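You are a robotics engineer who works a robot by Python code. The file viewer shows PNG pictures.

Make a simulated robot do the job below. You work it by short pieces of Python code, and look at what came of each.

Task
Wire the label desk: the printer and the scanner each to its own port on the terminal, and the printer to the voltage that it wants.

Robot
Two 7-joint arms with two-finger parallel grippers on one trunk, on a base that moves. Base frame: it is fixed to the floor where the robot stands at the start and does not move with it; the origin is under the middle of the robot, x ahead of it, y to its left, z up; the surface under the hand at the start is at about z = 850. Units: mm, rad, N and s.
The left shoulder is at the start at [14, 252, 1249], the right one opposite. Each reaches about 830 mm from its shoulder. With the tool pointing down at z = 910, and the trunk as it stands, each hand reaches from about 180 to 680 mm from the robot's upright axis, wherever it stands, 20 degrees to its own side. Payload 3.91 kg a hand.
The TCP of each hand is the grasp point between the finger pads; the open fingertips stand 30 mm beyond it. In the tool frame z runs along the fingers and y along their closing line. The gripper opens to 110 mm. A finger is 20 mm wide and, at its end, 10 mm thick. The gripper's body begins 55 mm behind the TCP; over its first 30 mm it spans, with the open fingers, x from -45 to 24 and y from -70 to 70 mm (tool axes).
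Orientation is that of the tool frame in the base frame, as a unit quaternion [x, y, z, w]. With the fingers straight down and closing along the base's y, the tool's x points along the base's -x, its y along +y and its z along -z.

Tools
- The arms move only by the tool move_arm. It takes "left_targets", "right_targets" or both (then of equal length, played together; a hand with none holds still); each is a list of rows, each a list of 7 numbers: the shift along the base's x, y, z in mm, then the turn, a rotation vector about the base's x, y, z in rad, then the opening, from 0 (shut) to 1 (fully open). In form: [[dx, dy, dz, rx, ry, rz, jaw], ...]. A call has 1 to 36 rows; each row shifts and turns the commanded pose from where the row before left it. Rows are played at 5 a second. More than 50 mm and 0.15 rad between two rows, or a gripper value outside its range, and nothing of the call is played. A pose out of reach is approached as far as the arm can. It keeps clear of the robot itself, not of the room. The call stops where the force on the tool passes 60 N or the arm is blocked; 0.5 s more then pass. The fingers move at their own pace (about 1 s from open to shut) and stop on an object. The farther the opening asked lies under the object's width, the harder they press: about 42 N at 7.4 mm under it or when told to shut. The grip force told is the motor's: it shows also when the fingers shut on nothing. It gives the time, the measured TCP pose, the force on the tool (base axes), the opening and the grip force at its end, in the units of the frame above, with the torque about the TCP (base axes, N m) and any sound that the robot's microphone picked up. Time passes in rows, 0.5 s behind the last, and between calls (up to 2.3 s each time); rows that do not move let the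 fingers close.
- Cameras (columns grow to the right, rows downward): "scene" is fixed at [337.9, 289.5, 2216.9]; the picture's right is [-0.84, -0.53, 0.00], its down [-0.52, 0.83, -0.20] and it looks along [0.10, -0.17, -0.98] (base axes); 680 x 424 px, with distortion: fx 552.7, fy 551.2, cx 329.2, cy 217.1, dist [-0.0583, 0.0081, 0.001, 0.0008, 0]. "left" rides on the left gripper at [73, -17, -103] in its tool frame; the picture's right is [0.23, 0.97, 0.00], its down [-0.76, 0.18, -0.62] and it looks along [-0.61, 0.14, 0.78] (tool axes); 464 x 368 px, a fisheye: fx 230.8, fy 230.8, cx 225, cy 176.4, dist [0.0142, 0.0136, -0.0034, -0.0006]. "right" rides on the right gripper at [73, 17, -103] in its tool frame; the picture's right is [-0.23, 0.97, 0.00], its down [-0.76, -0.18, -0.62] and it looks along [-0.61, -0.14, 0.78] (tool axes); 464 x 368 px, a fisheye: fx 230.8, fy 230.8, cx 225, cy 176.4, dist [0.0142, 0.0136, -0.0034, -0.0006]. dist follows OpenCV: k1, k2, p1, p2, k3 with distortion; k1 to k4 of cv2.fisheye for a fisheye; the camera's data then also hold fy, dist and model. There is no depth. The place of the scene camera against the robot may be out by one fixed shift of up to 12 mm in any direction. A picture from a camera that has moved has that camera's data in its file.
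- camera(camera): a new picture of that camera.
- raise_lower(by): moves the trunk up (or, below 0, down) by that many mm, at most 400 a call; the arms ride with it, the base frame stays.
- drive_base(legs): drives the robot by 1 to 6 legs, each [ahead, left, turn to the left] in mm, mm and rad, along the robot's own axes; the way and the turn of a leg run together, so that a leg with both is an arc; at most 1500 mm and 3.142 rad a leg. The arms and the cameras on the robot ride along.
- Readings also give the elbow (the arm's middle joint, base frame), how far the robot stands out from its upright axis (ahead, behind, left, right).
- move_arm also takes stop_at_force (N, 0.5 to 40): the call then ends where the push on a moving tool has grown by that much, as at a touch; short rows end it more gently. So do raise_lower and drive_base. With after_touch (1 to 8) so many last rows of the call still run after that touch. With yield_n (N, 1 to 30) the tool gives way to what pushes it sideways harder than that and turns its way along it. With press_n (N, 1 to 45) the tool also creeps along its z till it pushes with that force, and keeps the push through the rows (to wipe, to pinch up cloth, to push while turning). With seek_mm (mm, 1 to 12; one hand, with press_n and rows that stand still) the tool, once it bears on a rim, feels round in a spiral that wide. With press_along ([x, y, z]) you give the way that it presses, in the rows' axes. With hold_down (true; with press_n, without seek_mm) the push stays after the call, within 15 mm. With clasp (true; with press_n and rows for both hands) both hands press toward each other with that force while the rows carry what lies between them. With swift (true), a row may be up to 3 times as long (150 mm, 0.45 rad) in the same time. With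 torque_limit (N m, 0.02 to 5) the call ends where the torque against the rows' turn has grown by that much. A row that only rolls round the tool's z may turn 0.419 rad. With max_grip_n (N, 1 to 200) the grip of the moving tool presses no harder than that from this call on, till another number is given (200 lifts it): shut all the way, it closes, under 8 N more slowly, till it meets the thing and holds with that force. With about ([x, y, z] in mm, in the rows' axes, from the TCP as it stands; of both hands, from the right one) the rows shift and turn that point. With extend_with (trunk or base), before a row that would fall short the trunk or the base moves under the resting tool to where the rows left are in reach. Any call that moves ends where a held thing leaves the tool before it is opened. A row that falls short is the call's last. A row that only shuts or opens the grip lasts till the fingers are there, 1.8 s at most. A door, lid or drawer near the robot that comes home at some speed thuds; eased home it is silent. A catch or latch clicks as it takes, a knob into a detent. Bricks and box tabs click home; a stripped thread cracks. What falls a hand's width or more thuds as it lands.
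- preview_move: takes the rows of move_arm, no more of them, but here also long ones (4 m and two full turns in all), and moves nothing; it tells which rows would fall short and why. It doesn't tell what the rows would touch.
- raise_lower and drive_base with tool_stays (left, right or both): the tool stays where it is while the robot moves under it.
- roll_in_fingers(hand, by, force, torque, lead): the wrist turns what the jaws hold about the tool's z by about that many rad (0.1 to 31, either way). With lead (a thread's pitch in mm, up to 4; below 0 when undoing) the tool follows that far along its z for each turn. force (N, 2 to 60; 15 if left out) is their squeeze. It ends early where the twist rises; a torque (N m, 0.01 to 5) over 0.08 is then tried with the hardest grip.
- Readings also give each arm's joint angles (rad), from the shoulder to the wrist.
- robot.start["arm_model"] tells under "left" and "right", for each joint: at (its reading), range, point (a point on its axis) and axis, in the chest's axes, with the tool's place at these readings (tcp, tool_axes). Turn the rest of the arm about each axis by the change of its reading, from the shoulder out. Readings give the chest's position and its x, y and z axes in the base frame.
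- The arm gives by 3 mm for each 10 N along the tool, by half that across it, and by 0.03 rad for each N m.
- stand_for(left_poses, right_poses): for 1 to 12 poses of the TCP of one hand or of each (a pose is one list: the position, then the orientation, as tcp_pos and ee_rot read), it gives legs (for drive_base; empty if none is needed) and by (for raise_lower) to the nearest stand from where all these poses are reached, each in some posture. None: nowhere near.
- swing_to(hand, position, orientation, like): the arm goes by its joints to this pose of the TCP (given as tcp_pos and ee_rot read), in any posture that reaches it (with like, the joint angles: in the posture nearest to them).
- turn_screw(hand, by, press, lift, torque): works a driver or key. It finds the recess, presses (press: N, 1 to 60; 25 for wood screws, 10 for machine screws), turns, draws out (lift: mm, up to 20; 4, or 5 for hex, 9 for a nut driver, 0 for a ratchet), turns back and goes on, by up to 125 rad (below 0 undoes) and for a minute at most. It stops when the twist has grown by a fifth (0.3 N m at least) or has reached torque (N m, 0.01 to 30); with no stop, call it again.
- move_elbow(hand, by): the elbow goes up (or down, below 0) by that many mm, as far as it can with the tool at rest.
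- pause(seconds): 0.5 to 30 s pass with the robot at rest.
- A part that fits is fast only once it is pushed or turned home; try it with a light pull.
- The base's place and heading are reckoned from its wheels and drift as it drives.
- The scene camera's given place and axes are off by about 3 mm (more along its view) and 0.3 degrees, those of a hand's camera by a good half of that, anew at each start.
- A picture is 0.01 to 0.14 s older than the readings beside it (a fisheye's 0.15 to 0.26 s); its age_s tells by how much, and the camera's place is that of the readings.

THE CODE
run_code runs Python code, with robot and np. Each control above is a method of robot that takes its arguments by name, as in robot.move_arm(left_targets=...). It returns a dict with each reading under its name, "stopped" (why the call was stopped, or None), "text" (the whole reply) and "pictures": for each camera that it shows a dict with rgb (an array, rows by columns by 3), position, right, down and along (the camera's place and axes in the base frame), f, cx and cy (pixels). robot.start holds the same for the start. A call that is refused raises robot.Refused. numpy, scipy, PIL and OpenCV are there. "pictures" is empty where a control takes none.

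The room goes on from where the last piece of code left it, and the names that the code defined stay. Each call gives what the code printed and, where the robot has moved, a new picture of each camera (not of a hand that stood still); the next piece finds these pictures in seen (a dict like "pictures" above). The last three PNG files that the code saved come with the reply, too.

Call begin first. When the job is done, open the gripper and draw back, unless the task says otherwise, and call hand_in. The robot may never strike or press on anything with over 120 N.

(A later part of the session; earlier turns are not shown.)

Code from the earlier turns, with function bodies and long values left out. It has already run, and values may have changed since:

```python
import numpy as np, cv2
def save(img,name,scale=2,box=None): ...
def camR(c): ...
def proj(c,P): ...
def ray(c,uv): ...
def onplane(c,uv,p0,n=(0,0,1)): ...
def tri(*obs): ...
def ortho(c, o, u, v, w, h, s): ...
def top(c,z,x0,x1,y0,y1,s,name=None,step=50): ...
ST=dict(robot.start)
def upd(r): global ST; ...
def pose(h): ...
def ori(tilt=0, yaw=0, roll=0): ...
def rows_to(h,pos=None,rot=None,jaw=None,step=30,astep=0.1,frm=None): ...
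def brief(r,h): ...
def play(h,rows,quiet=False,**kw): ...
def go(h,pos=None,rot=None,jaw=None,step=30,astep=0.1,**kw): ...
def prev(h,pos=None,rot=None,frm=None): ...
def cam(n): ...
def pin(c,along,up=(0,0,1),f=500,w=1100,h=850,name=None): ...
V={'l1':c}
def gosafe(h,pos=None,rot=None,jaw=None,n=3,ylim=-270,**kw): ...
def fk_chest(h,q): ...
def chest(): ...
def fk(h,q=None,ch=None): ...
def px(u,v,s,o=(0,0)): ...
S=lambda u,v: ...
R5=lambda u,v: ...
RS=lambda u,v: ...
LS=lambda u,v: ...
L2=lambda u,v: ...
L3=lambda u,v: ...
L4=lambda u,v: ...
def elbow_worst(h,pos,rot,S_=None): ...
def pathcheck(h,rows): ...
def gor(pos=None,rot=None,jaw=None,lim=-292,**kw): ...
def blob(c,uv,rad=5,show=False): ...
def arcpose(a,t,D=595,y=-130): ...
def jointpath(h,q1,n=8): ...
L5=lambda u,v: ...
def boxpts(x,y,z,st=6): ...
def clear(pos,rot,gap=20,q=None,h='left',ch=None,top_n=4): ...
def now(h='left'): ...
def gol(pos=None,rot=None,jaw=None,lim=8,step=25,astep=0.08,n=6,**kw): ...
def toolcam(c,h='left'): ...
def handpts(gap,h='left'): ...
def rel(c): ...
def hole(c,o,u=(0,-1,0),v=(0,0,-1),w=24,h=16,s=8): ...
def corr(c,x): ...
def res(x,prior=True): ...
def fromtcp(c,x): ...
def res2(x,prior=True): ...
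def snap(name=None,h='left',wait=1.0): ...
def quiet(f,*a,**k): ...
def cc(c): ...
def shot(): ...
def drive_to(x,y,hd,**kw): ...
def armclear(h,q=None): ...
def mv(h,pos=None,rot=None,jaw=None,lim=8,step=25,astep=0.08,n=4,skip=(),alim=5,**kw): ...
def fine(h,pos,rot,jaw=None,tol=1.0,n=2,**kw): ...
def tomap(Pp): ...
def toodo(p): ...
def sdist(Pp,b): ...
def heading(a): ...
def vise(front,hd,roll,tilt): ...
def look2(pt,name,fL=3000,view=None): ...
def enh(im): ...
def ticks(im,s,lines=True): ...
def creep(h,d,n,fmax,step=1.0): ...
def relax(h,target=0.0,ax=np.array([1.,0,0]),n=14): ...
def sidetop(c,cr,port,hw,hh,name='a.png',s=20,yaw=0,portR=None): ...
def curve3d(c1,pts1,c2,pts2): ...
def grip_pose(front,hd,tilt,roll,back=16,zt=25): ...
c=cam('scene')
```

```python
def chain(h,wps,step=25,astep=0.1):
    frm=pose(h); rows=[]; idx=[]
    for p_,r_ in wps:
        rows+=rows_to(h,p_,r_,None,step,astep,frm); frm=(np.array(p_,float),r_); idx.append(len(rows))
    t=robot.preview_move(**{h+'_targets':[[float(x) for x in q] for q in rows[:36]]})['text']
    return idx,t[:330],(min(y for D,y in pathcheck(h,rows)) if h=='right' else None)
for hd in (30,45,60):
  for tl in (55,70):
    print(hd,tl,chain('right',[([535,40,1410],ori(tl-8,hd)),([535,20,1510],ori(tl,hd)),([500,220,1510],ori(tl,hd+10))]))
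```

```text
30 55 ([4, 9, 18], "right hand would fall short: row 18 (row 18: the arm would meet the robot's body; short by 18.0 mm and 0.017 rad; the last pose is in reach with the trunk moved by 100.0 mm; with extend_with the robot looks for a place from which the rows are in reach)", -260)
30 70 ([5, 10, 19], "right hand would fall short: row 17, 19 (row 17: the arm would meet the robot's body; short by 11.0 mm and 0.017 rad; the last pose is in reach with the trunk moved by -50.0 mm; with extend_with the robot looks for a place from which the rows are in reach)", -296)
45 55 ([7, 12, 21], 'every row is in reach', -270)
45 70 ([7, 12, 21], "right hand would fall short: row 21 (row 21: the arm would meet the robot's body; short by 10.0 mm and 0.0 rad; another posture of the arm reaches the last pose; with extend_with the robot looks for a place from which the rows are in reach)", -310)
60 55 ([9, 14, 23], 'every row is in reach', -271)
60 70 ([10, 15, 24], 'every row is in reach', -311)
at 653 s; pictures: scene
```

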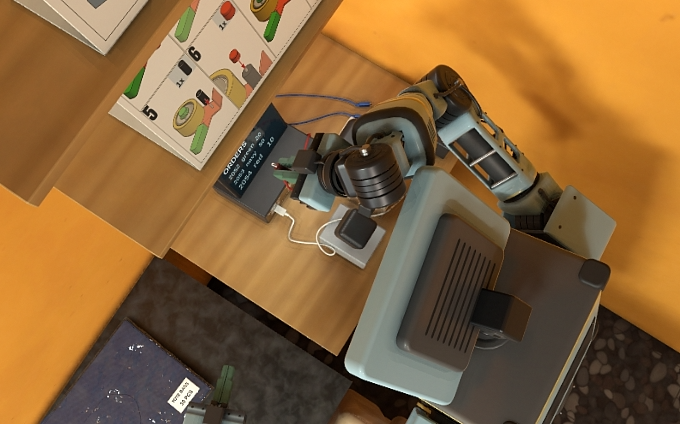

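```python
mv('right',[530,20,1405],ori(47,50),lim=10,step=8,astep=0.06)
c=snap('l1','left'); save(c['rgb'],'a.png',4,(60,0,300,200))
mv('right',[530,-10,1465],ori(55,50),lim=10,step=5)
c=snap('l2','left'); save(c['rgb'],'b.png',4,(60,0,300,200))
```

```text
right [529.4, 20.8, 1404.5] F [0.7, 0.8, 0.0] gap 10.9 elb [369.1, -246.0, 1276.7] [(30, 'body', 'shelf'), (38, 'fing', 'shelf')]
right [530.7, -11.4, 1465.4] F [-0.1, 0.3, 0.1] gap 10.9 elb [357.2, -243.4, 1300.7] [(33, 'body', 'shelf'), (35, 'fing', 'shelf')]
at 664 s; pictures: scene, right, a.png, b.png
```

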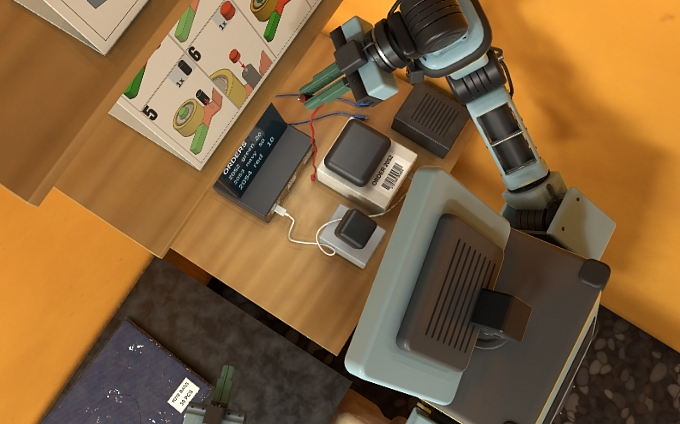

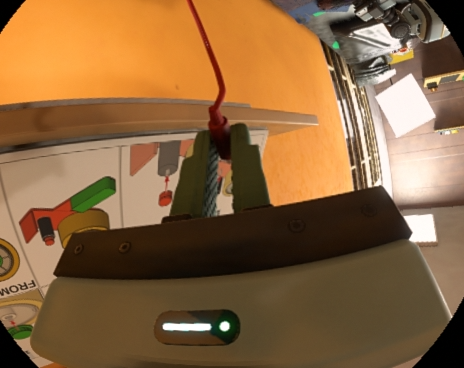

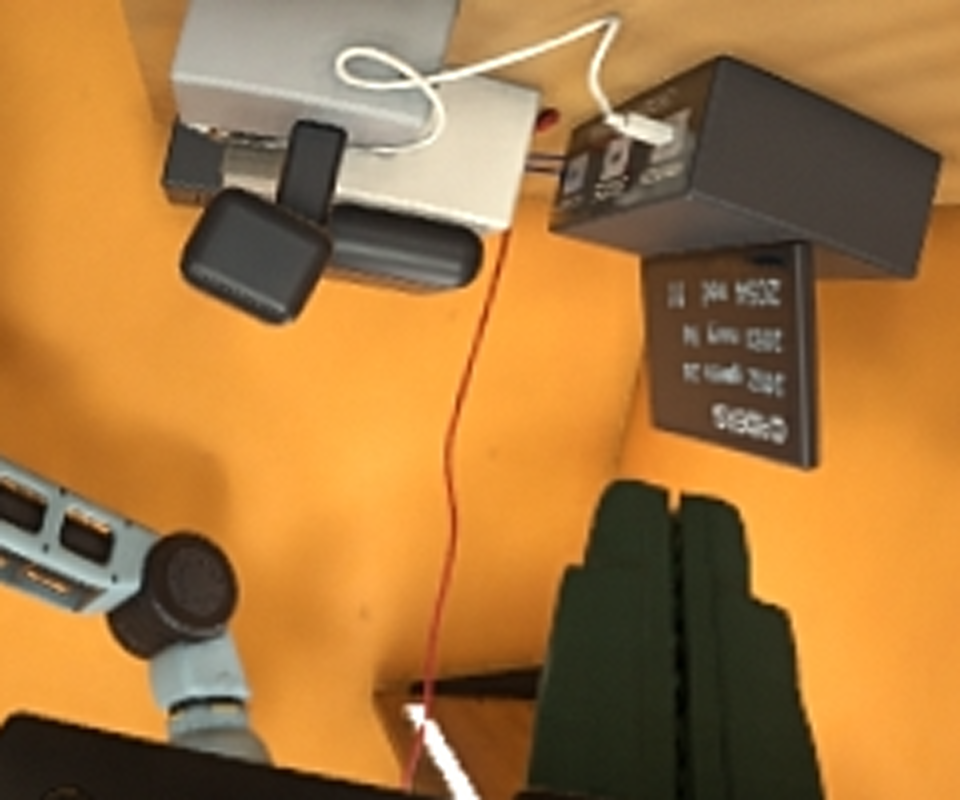

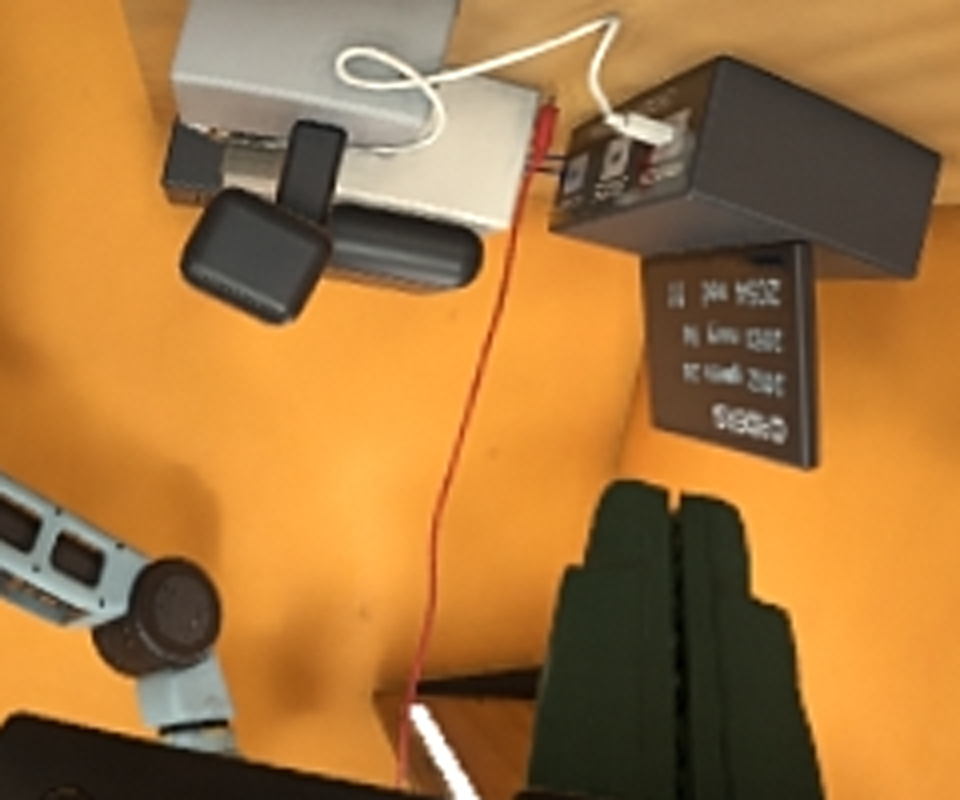

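```python
print(chain('right',[([528,0,1540],ori(62,55)),([510,230,1535],ori(65,65))]))
mv('right',[528,0,1540],ori(62,55),lim=10,step=8)
c=snap('l1','left'); save(c['rgb'],'a.png',4,(60,0,300,200))
```

```text
([4, 14], 'every row is in reach', -287)
right [529.0, 0.4, 1539.7] F [-0.2, 0.8, 0.0] gap 10.9 elb [340.6, -212.9, 1343.3] [(35, 'body', 'shelf'), (38, 'fing', 'shelf')]
at 670 s; pictures: scene, right, a.png
```

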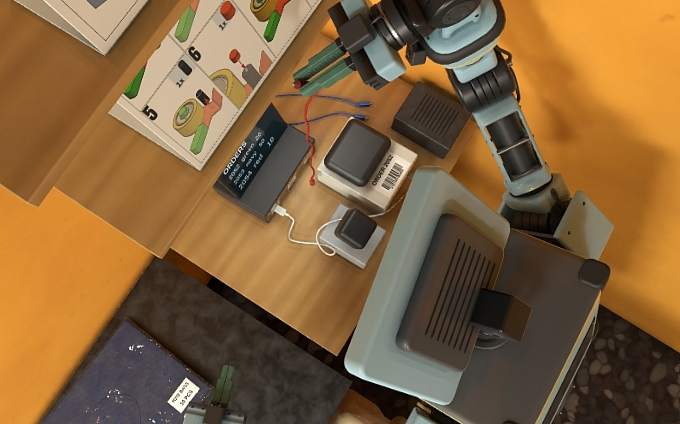

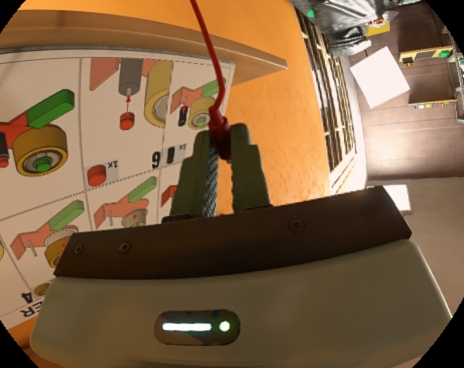

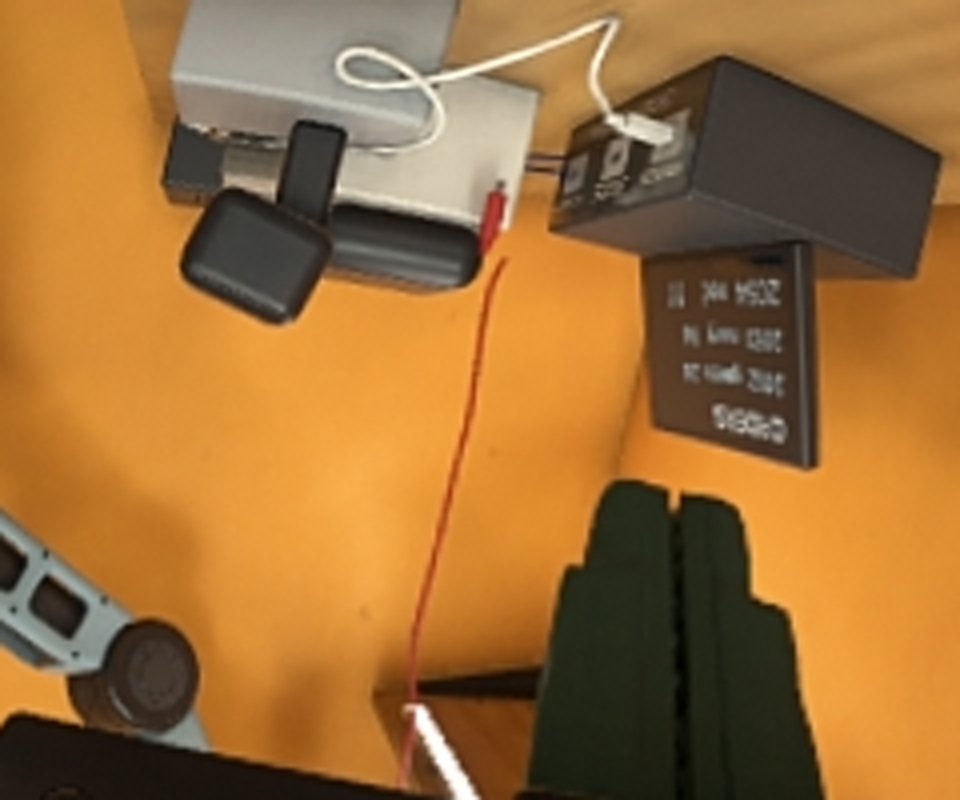

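```python
mv('right',[520,120,1540],ori(64,60),lim=10,step=8)
mv('right',[515,225,1535],ori(65,65),lim=10,step=8)
c=snap('l1','left',2); save(c['rgb'],'a.png',2)
c=cam('scene'); save(c['rgb'],'b.png',3,(140,120,420,400))
```

```text
right [519.2, 120.0, 1537.7] F [-0.3, 0.1, -0.4] gap 10.9 elb [348.8, -145.6, 1348.3] [(45, 'body', 'shelf'), (52, 'fing', 'shelf')]
right [514.7, 225.8, 1535.4] F [-0.2, -0.4, -0.4] gap 10.9 elb [336.4, -69.2, 1363.5] [(47, 'body', 'shelf'), (61, 'fing', 'shelf')]
at 684 s; pictures: scene, right, a.png, b.png
```

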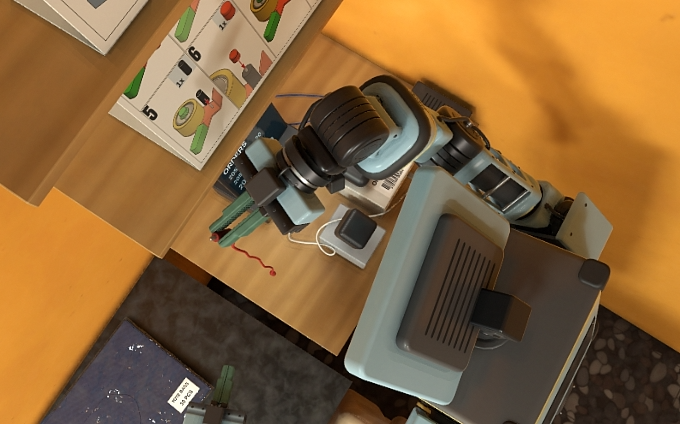

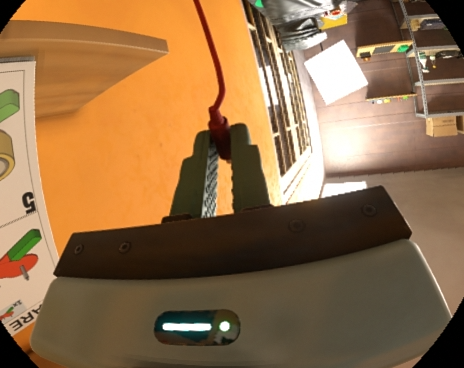

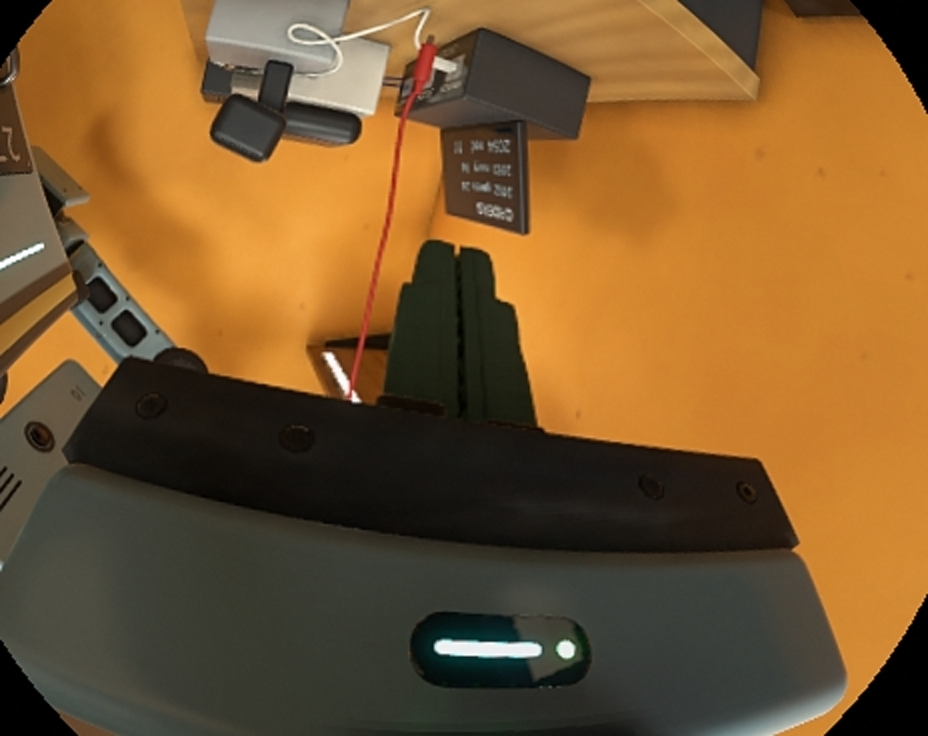

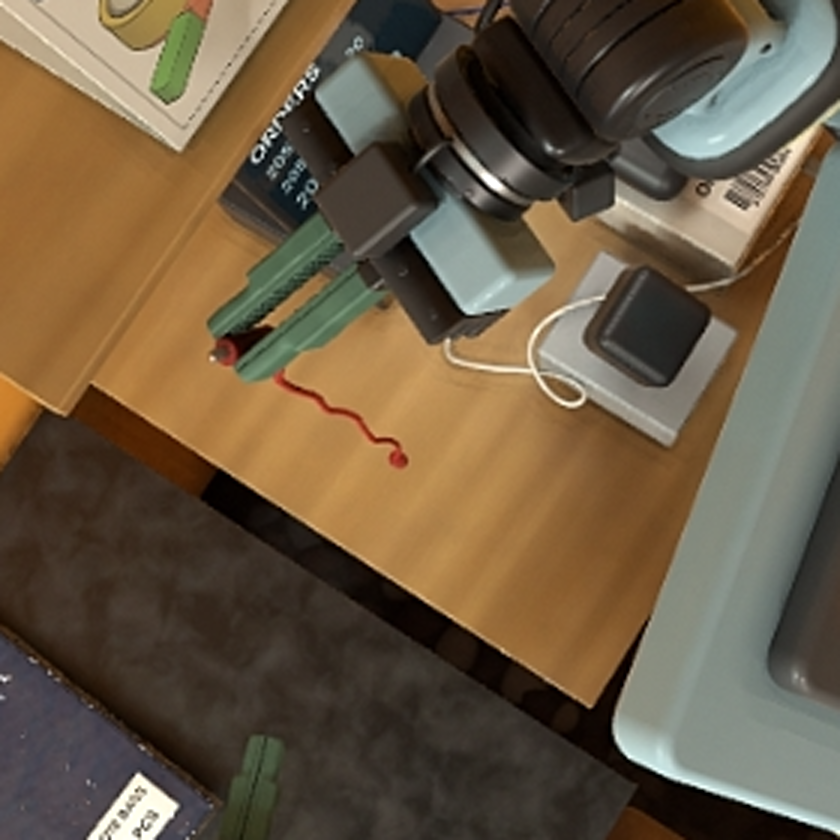

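```python
mv('right',[515,222,1458],ori(60,60),lim=10,step=8)
c=snap('l1','left',1); save(c['rgb'],'a.png',2)
drive_to(-50,131,0.0)
mv('right',pose('right')[0]+[0,0,-35],ori(55,55),lim=10,step=8)
c=snap('l1','left',1); save(c['rgb'],'b.png',2)
c=cam('scene'); save(c['rgb'],'c.png',3,(140,120,420,400))
```

```text
right [514.7, 221.1, 1460.6] F [-0.8, 0.0, 0.1] gap 10.9 elb [372.9, -108.2, 1316.7] [(49, 'body', 'shelf'), (59, 'fing', 'shelf')]
drive None [-48.6, 132.2, -0.001] dt 1.6 [524.0, 285.0, 646.0, 321.0] []
right [441.7, 220.6, 1426.4] F [0.8, -0.3, 0.3] gap 10.9 elb [306.7, -112.0, 1308.8] [(123, 'body', 'shelf'), (131, 'fing', 'shelf')]
at 695 s; pictures: scene, right, left, a.png, b.png, c.png
```

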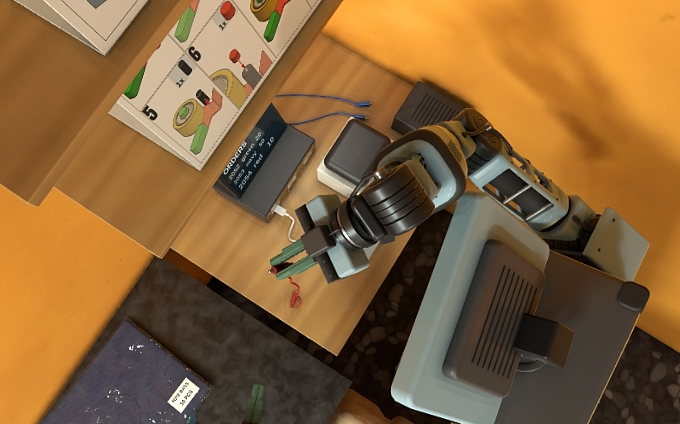

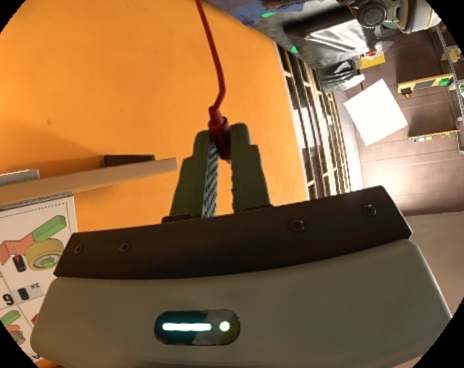

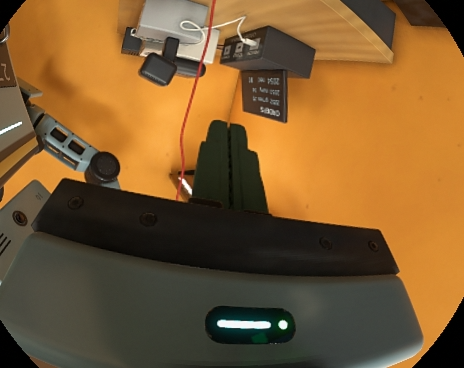

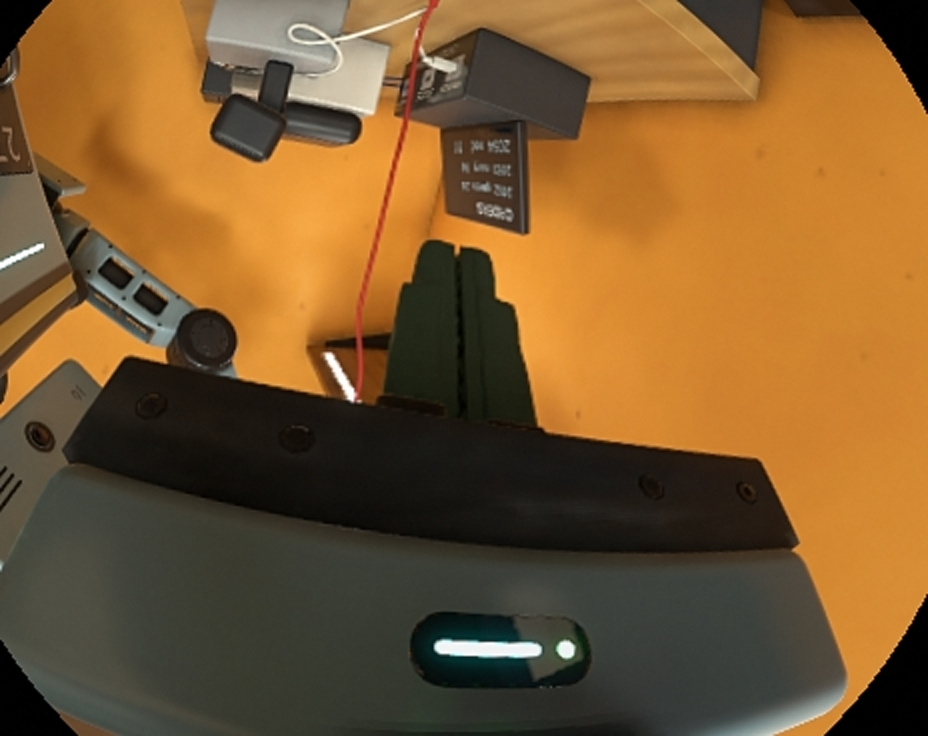

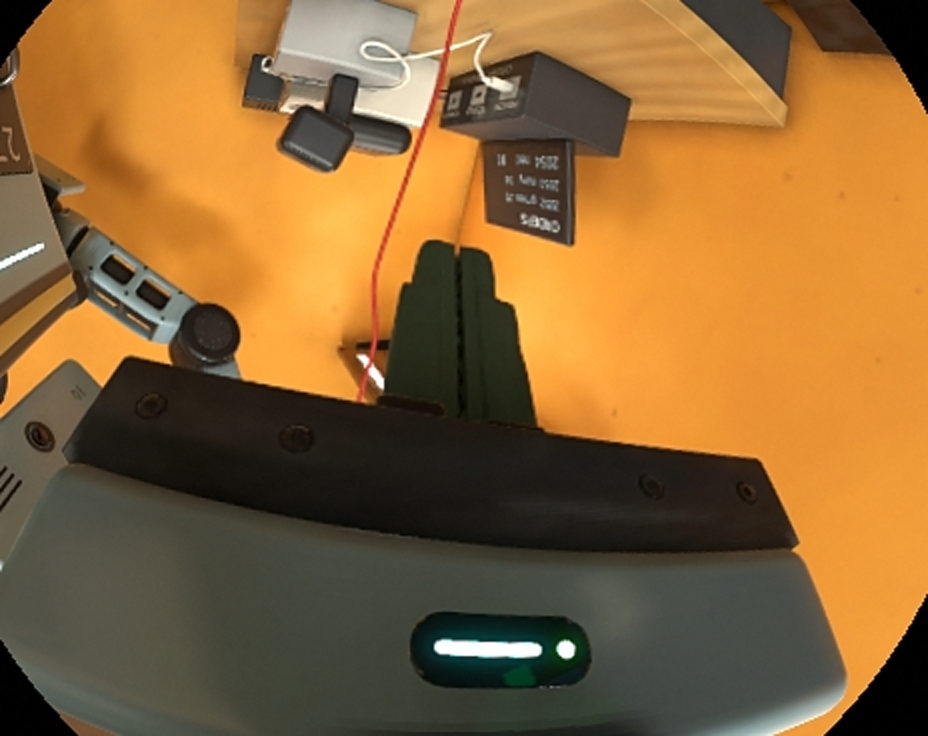

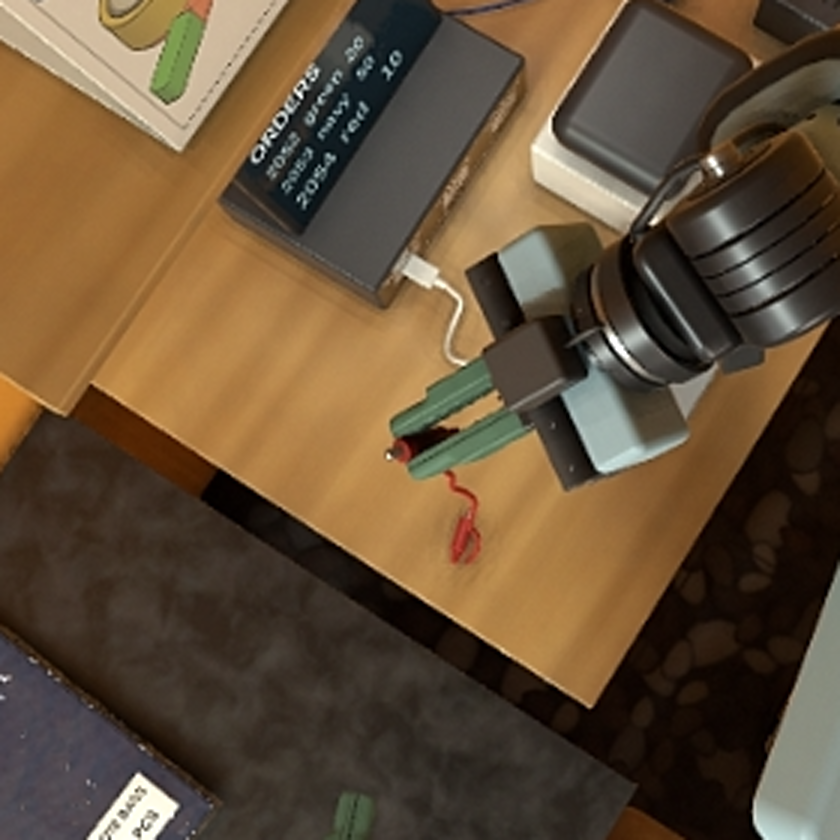

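```python
mv('right',[420,205,1300],ori(40,40),lim=10,step=12)
drive_to(-110,140,0.0)
mv('right',[385,200,1180],ori(22,20),lim=10,step=12)
c=cam('scene'); save(c['rgb'],'c.png',3,(140,120,420,400))
c=snap('r1','right',1); save(c['rgb'],'b.png',2)
```

```text
right [418.7, 203.2, 1298.2] F [-0.7, 0.0, -0.1] gap 10.9 elb [321.2, -132.3, 1273.8] [(146, 'body', 'shelf'), (181, 'fing', 'shelf')]
drive None [-113.8, 136.9, -0.003] dt 1.3 [499.0, 286.0, 647.0, 329.0] []
right [388.6, 199.8, 1175.7] F [0.7, 0.0, -1.1] gap 10.9 elb [270.6, -108.7, 1238.2] [(130, 'fing', 'head'), (174, 'fore', 'head')]
at 708 s; pictures: scene, right, left, c.png, b.png
```

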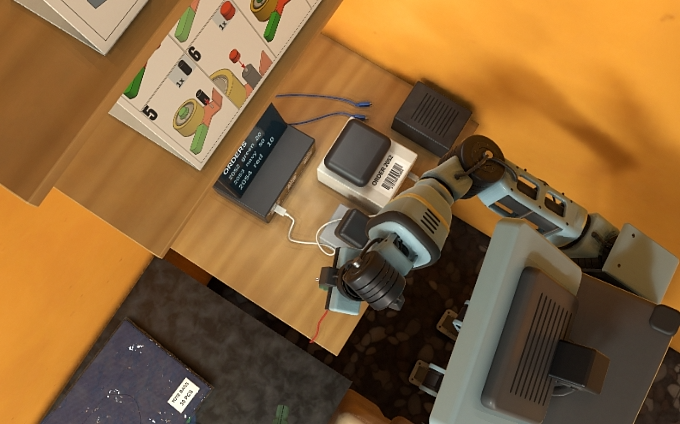

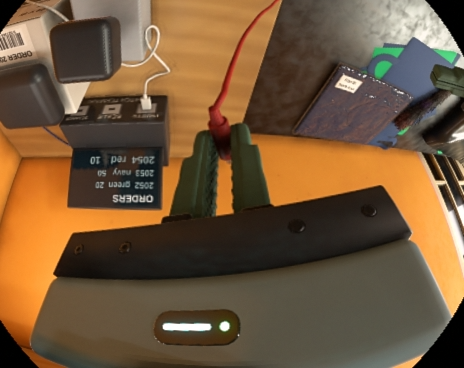

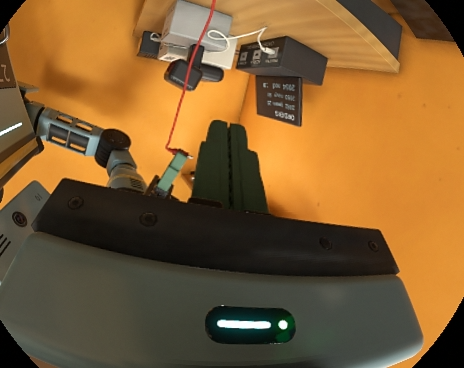

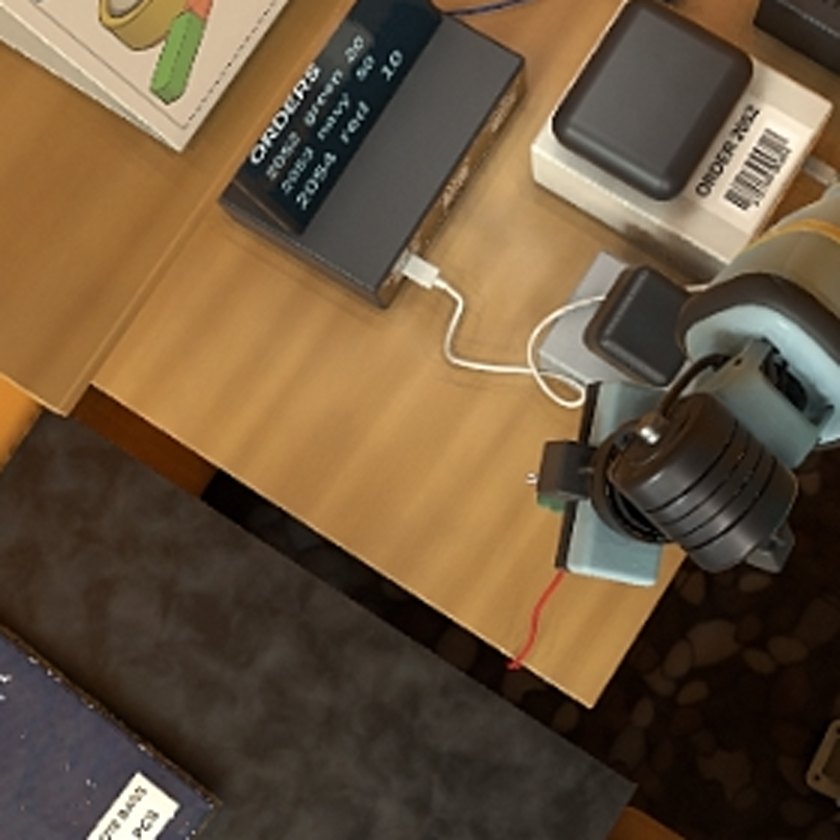

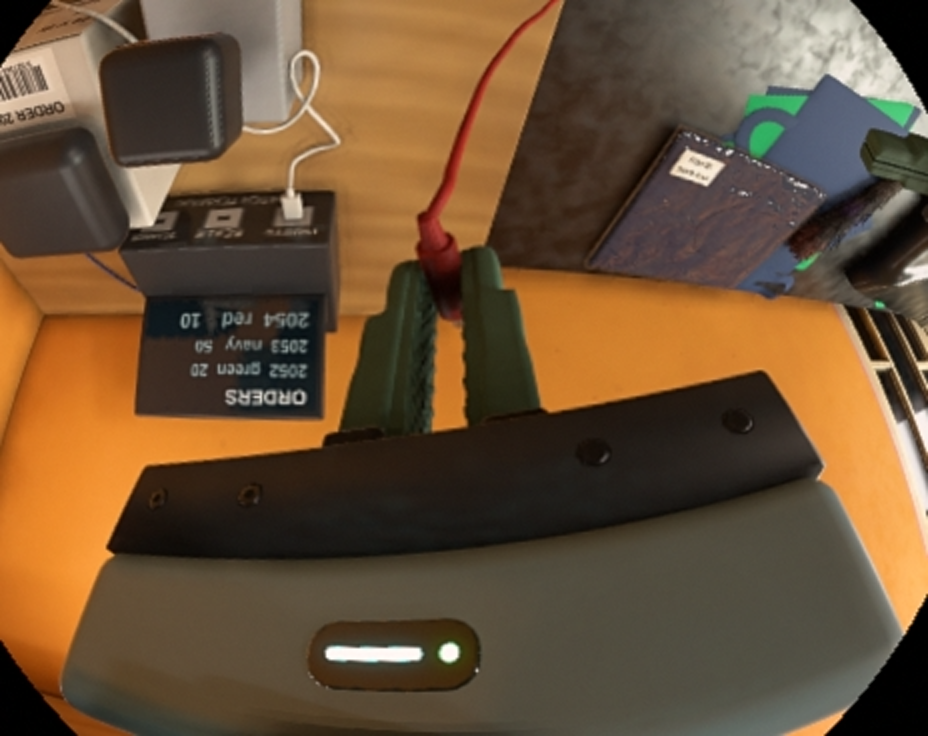

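```python
print(pose('left')[0])
mv('left',[335,490,1010],ori(25,-85),step=25)
c=snap('l1','left',1); save(c['rgb'],'a.png',2)
print(ST['text'][-300:])
```

```text
[ 335.5  480.1 1079.8]
left [336.2, 489.6, 1010.8] F [-0.2, -0.9, 0.6] gap 0.1 elb [50.0, 706.4, 1170.5] [(138, 'upper', 'chair'), (150, 'fore', 'chair')]
bow: [270.6, -108.7, 1238.2]
trunk travel left (down, up): [-415.0, 99.0]
robot x, y, heading: [-114.0, 136.9, -0.003]
stands out: [525.0, 285.0, 636.0, 318.0]
chest position: [-70.9, 138.2, 1161.9]
chest axes: [[0.9047, -0.0007, -0.426], [0.0007, 1.0, 0.0], [0.426, -0.0003, 0.9047]]
stops so far: 3
at 712 s; pictures: scene, left, a.png
```

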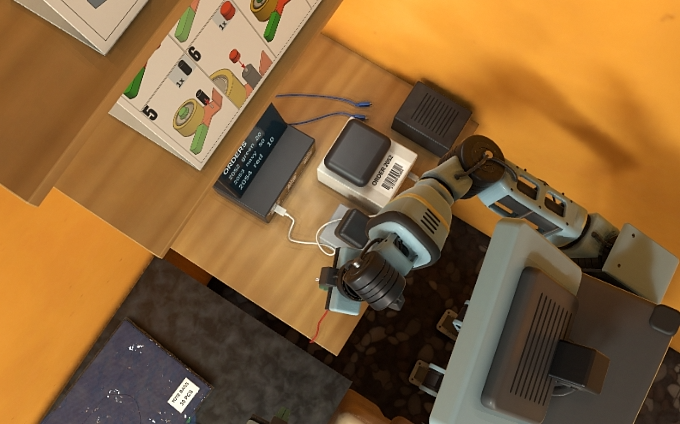

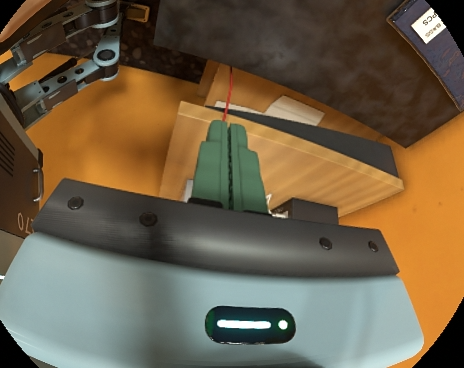

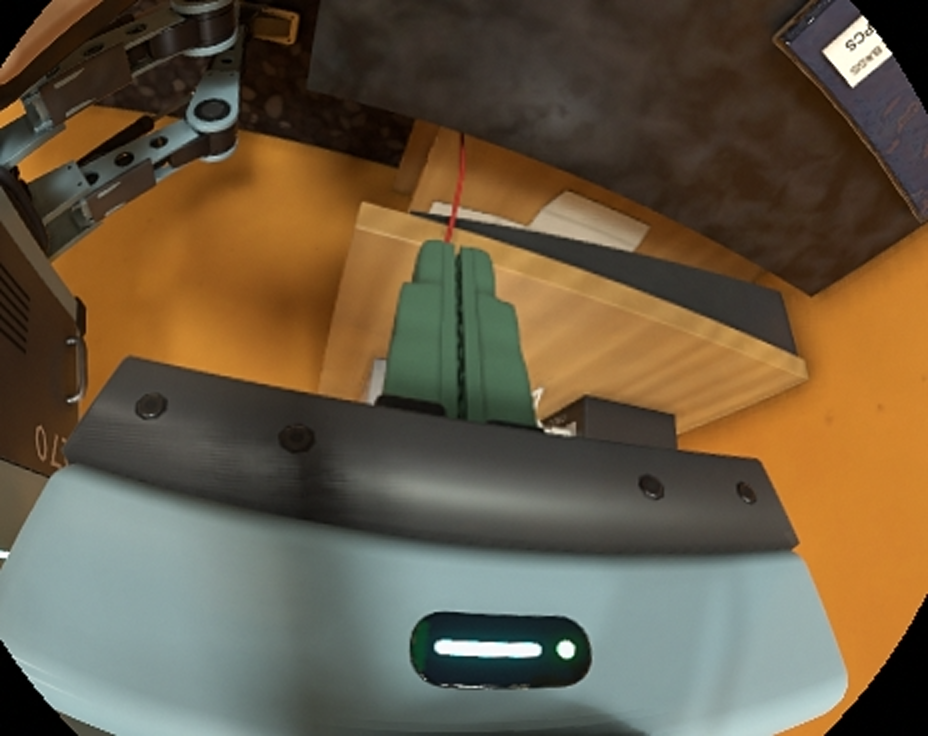

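```python
mv('left',[360,520,1040],ori(45,-70),step=25)
for wps in ([([385,290,1260],ori(45,50)),([375,335,1380],ori(68,65)),([375,335,1510],ori(78,65))],):
    print(chain('right',wps))
```

```text
left [361.6, 521.8, 1039.5] F [-0.1, -0.9, -0.3] gap 0.1 elb [14.5, 717.1, 1160.9] [(138, 'upper', 'chair'), (140, 'fore', 'chair')]
([7, 13, 19], 'every row is in reach', -118)
at 714 s; pictures: scene, left
```

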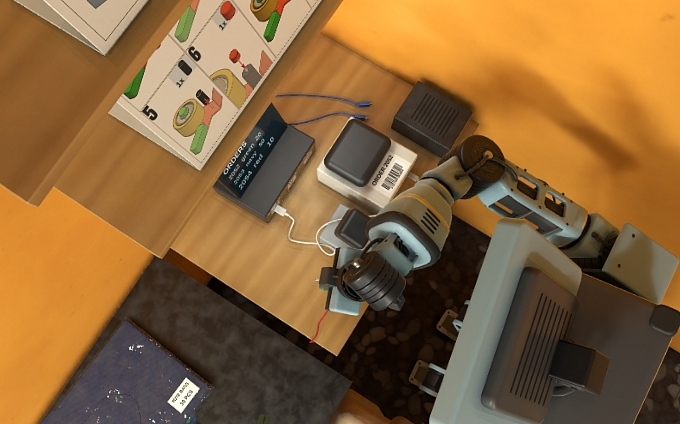

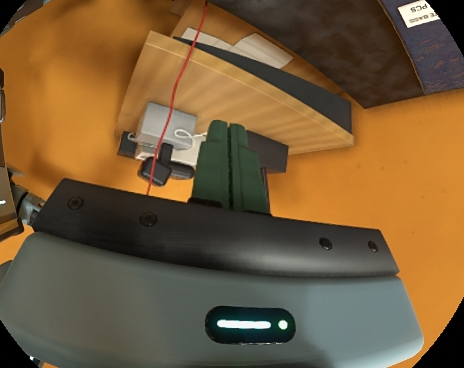

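```python
mv('right',[385,290,1230],ori(45,50),step=10,astep=0.06,stop_at_force=4)
mv('right',[375,325,1370],ori(68,65),step=10,astep=0.06,stop_at_force=4)
c=snap('l1','left',1); save(c['rgb'],'a.png',2)
```

```text
right [383.0, 290.0, 1233.6] F [0.0, -0.1, -1.2] gap 10.9 elb [271.9, -88.9, 1231.5] [(165, 'fore', 'head'), (171, 'upper', 'head')]
right [374.3, 325.0, 1368.5] F [-0.1, 0.5, -1.0] gap 10.9 elb [261.5, -79.0, 1253.1] [(183, 'fore', 'head'), (188, 'upper', 'head')]
at 729 s; pictures: scene, right, a.png
```

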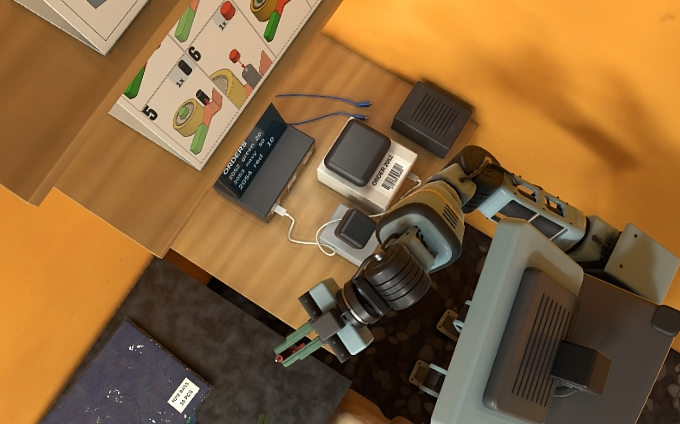

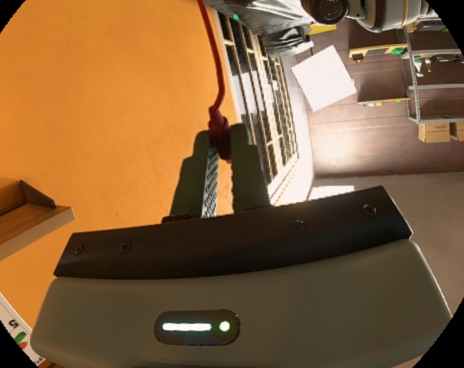

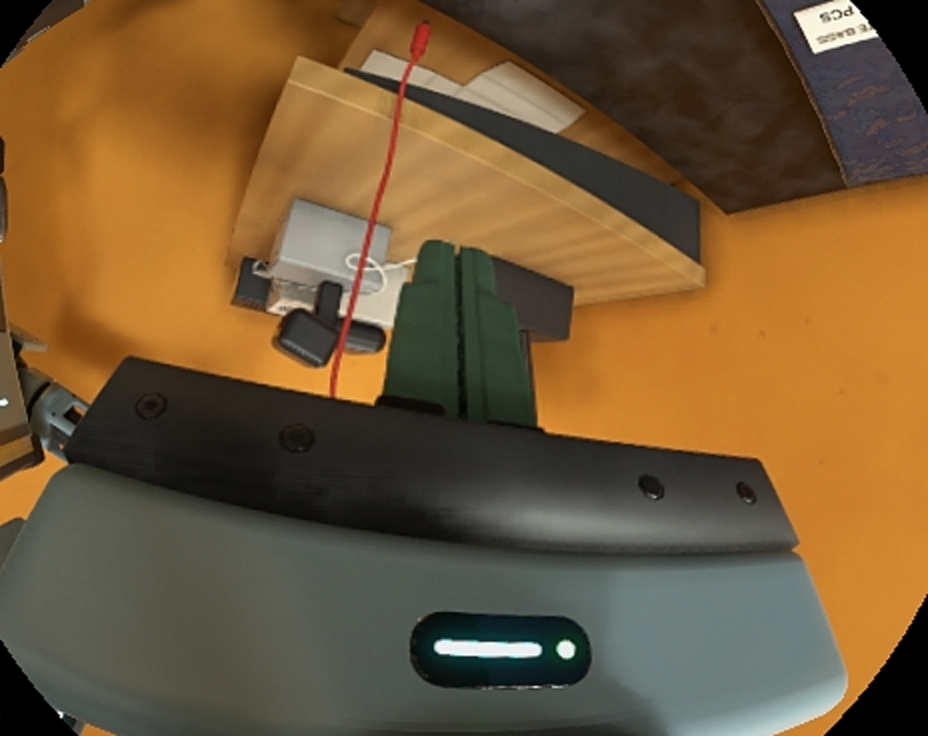

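```python
mv('right',[375,325,1510],ori(78,65),step=10,astep=0.06,stop_at_force=4)
c=snap('h1','left',2); save(c['rgb'],'a.png',2)
print(ST['left_joint angles'],[j['range'] for j in robot.start['arm_model']['left']['joints']] if 'joints' in robot.start['arm_model']['left'] else robot.start['arm_model']['left'].keys())
p=pose('left')[0]
for hd in (-40,-60,-80):
  for sg in (1,-1):
    print(hd,sg,chain('left',[([380,470,960],ori(78,hd,sg*90)),([380,450,930],ori(78,hd,sg*179))],astep=0.14))
```

```text
right [375.2, 325.6, 1512.6] F [-0.3, -0.1, -0.1] gap 10.9 elb [220.6, -39.6, 1322.6] [(194, 'body', 'shelf'), (194, 'upper', 'wallR')]
[2.149, 1.454, -1.674, 1.78, 2.243, -1.141, -1.031] dict_keys(['at', 'range', 'point', 'axis', 'slides', 'tcp', 'tool_axes'])
-40 1 ([11, 23], 'left hand would fall short: row 17, 18, 19, 20, 21, 22, 23 (row 17: joint 7 at its end (1 is at the shoulder); short by 2.0 mm and 0.07 rad; another posture of the arm reaches the last pose; with extend_with the robot looks for a place from which the rows are in reach)', None)
-40 -1 ([14, 26], 'every row is in reach', None)
-60 1 ([12, 24], 'left hand would fall short: row 16, 17, 18, 19, 20, 21, 22, 23, 24 (row 16: joint 7 at its end (1 is at the shoulder); short by 2.0 mm and 0.07 rad; another posture of the arm reaches the last pose; with extend_with the robot looks for a place from which the rows are in reach)', None)
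-60 -1 ([13, 25], 'every row is in reach', None)
-80 1 ([13, 25], 'left hand would fall short: row 16, 17, 18, 19, 20, 21, 22, 23, 24, 25 (row 16: joint 6, 7 at its end (1 is at the shoulder); short by 3.0 mm and 0.07 rad; another posture of the arm reaches the last pose; with extend_with the robot looks for a place from which the rows are in reach)', None)
-80 -1 ([12, 24], 'every row is in reach', None)
at 742 s; pictures: scene, right, a.png
```

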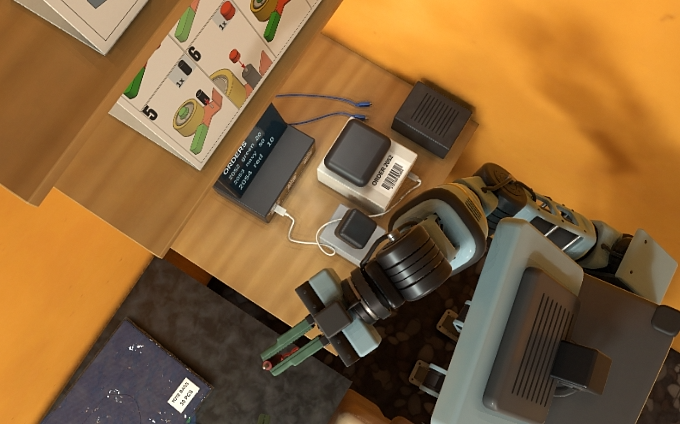

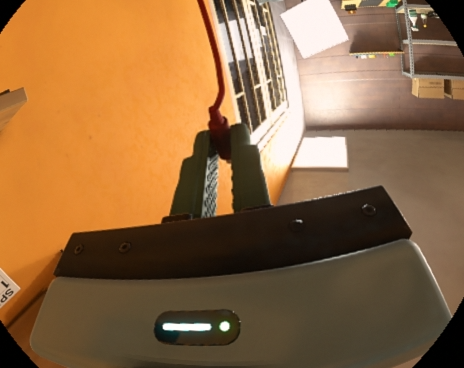

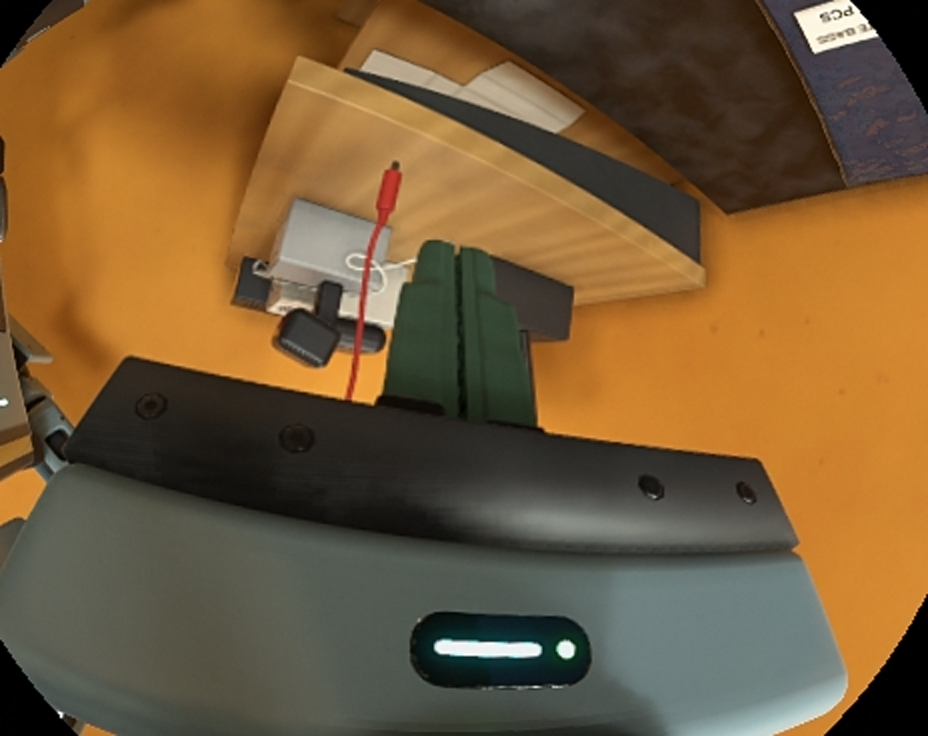

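```python
print(robot.start['arm_model']['left']['range'])
mv('left',[360,480,990],ori(78,-65,-90),step=25,astep=0.1)
mv('left',[355,430,935],ori(78,-65,-179.9),jaw=0.36,step=20,astep=0.1)
c=snap('h2','left',1.5); save(c['rgb'],'a.png',2); print(ST['left_joint angles'])
```

```text
[[-1.15192, 2.96706], [-0.40143, 2.56563], [-2.56563, 2.56563], [0.03491, 2.51327], [-2.86234, 2.86234], [-2.00713, 2.00713], [-3.00197, 3.00197]]
left [360.2, 478.2, 990.5] F [-0.3, 0.0, 0.8] gap 0.1 elb [-7.5, 716.5, 1102.1] [(56, 'fore', 'chair'), (89, 'upper', 'chair')]
ARM NEAR (-8, 'fore', 'chair')
Traceback (most recent call last):
  File "code117", line 3, in <module>
    mv('left',[355,430,935],ori(78,-65,-179.9),jaw=0.36,step=20,astep=0.1)
    ~~^^^^^^^^^^^^^^^^^^^^^^^^^^^^^^^^^^^^^^^^^^^^^^^^^^^^^^^^^^^^^^^^^^^^
  File "code52", line 21, in mv
    if c[0]<alim: print('ARM NEAR',c); raise RuntimeError('arm near')
                                       ^^^^^^^^^^^^^^^^^^^^^^^^^^^^^^
RuntimeError: arm near
at 753 s; pictures: scene, left
```

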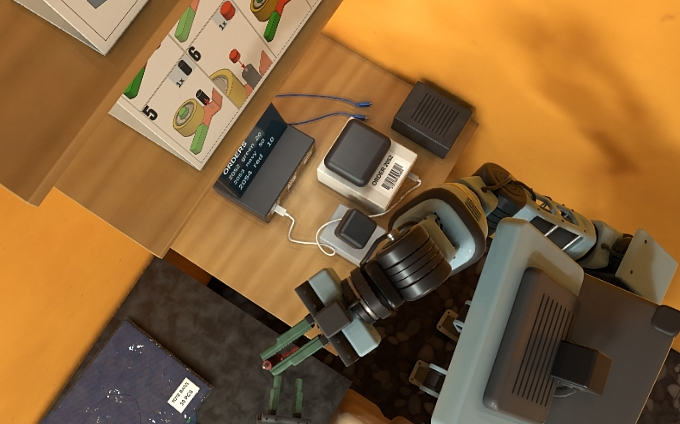

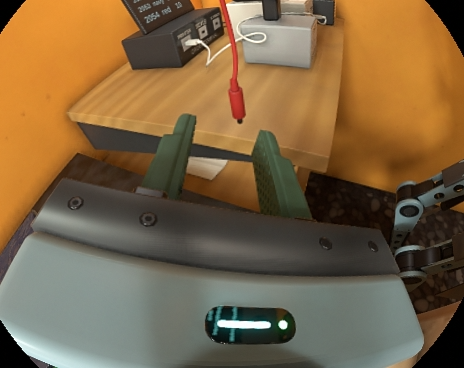

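```python
print(ST['left_elbow'],pose('left')[0],ST['left_joint angles'])
r=upd(robot.move_elbow(hand='left',by=90)); print(r['stopped'],r['left_elbow'],r['left_joint angles'],armclear('left'))
c=snap('h2','left',1.5); save(c['rgb'],'a.png',2)
```

```text
[-17.2, 695.5, 1026.9] [356.9 440.6 949. ] [0.494, 1.18, -0.272, 1.855, 2.485, -0.768, 1.29]
None [2.8, 713.7, 1080.4] [0.827, 1.36, -0.756, 1.857, 2.854, -0.668, 0.997] (28, 'fore', 'chair')
at 756 s; pictures: scene, a.png
```

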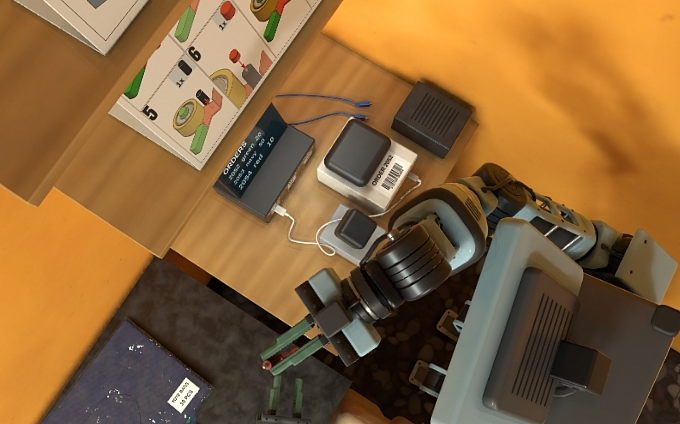

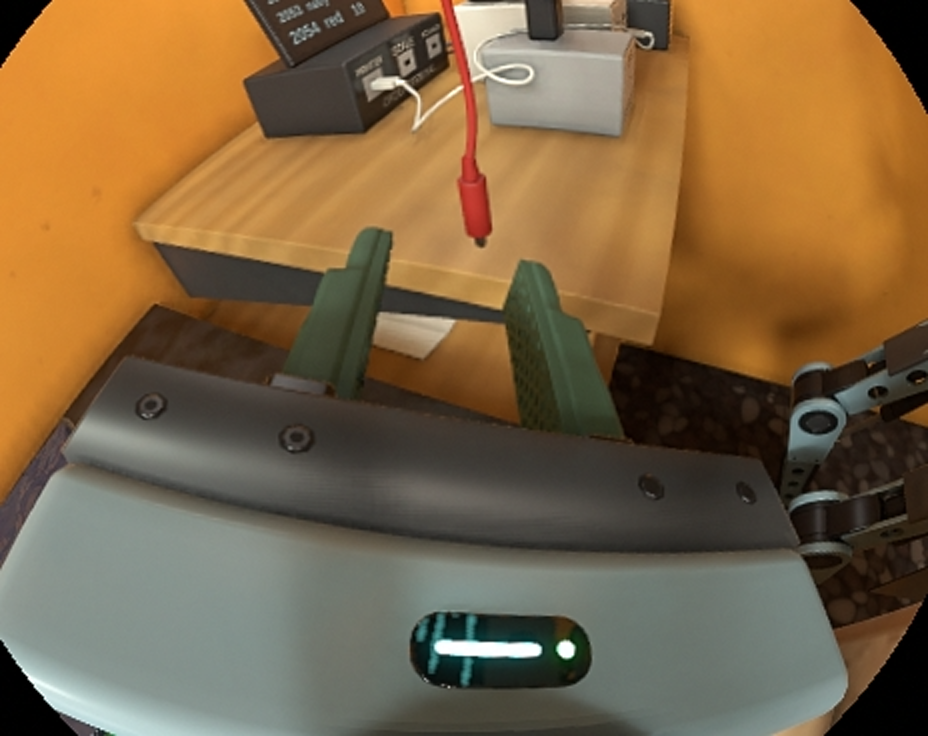

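```python
save(V['h1']['rgb'],'a.png',12,(170,70,220,130)); save(V['h2']['rgb'],'b.png',12,(212,70,262,130))
print(tri((cc(V['h1']),(197.5,81.5)),(cc(V['h2']),(240,122))))
print(tri((cc(V['h1']),(192,105.5)),(cc(V['h2']),(235,89))))
print(pose('left'))
```

```text
(array([388.2, 348.5, 899.7]), [0.7, 0.7])
(array([387.7, 350. , 938.9]), [0.6, 0.6])
(array([356.9, 440.7, 949.2]), Rotation.from_matrix(array([[-0.26269711, -0.87049593,  0.41620554],
                            [-0.33558949, -0.32199461, -0.88526785],
                            [ 0.90463801, -0.37223151, -0.20754223]])))
at 756 s; pictures: a.png, b.png
```

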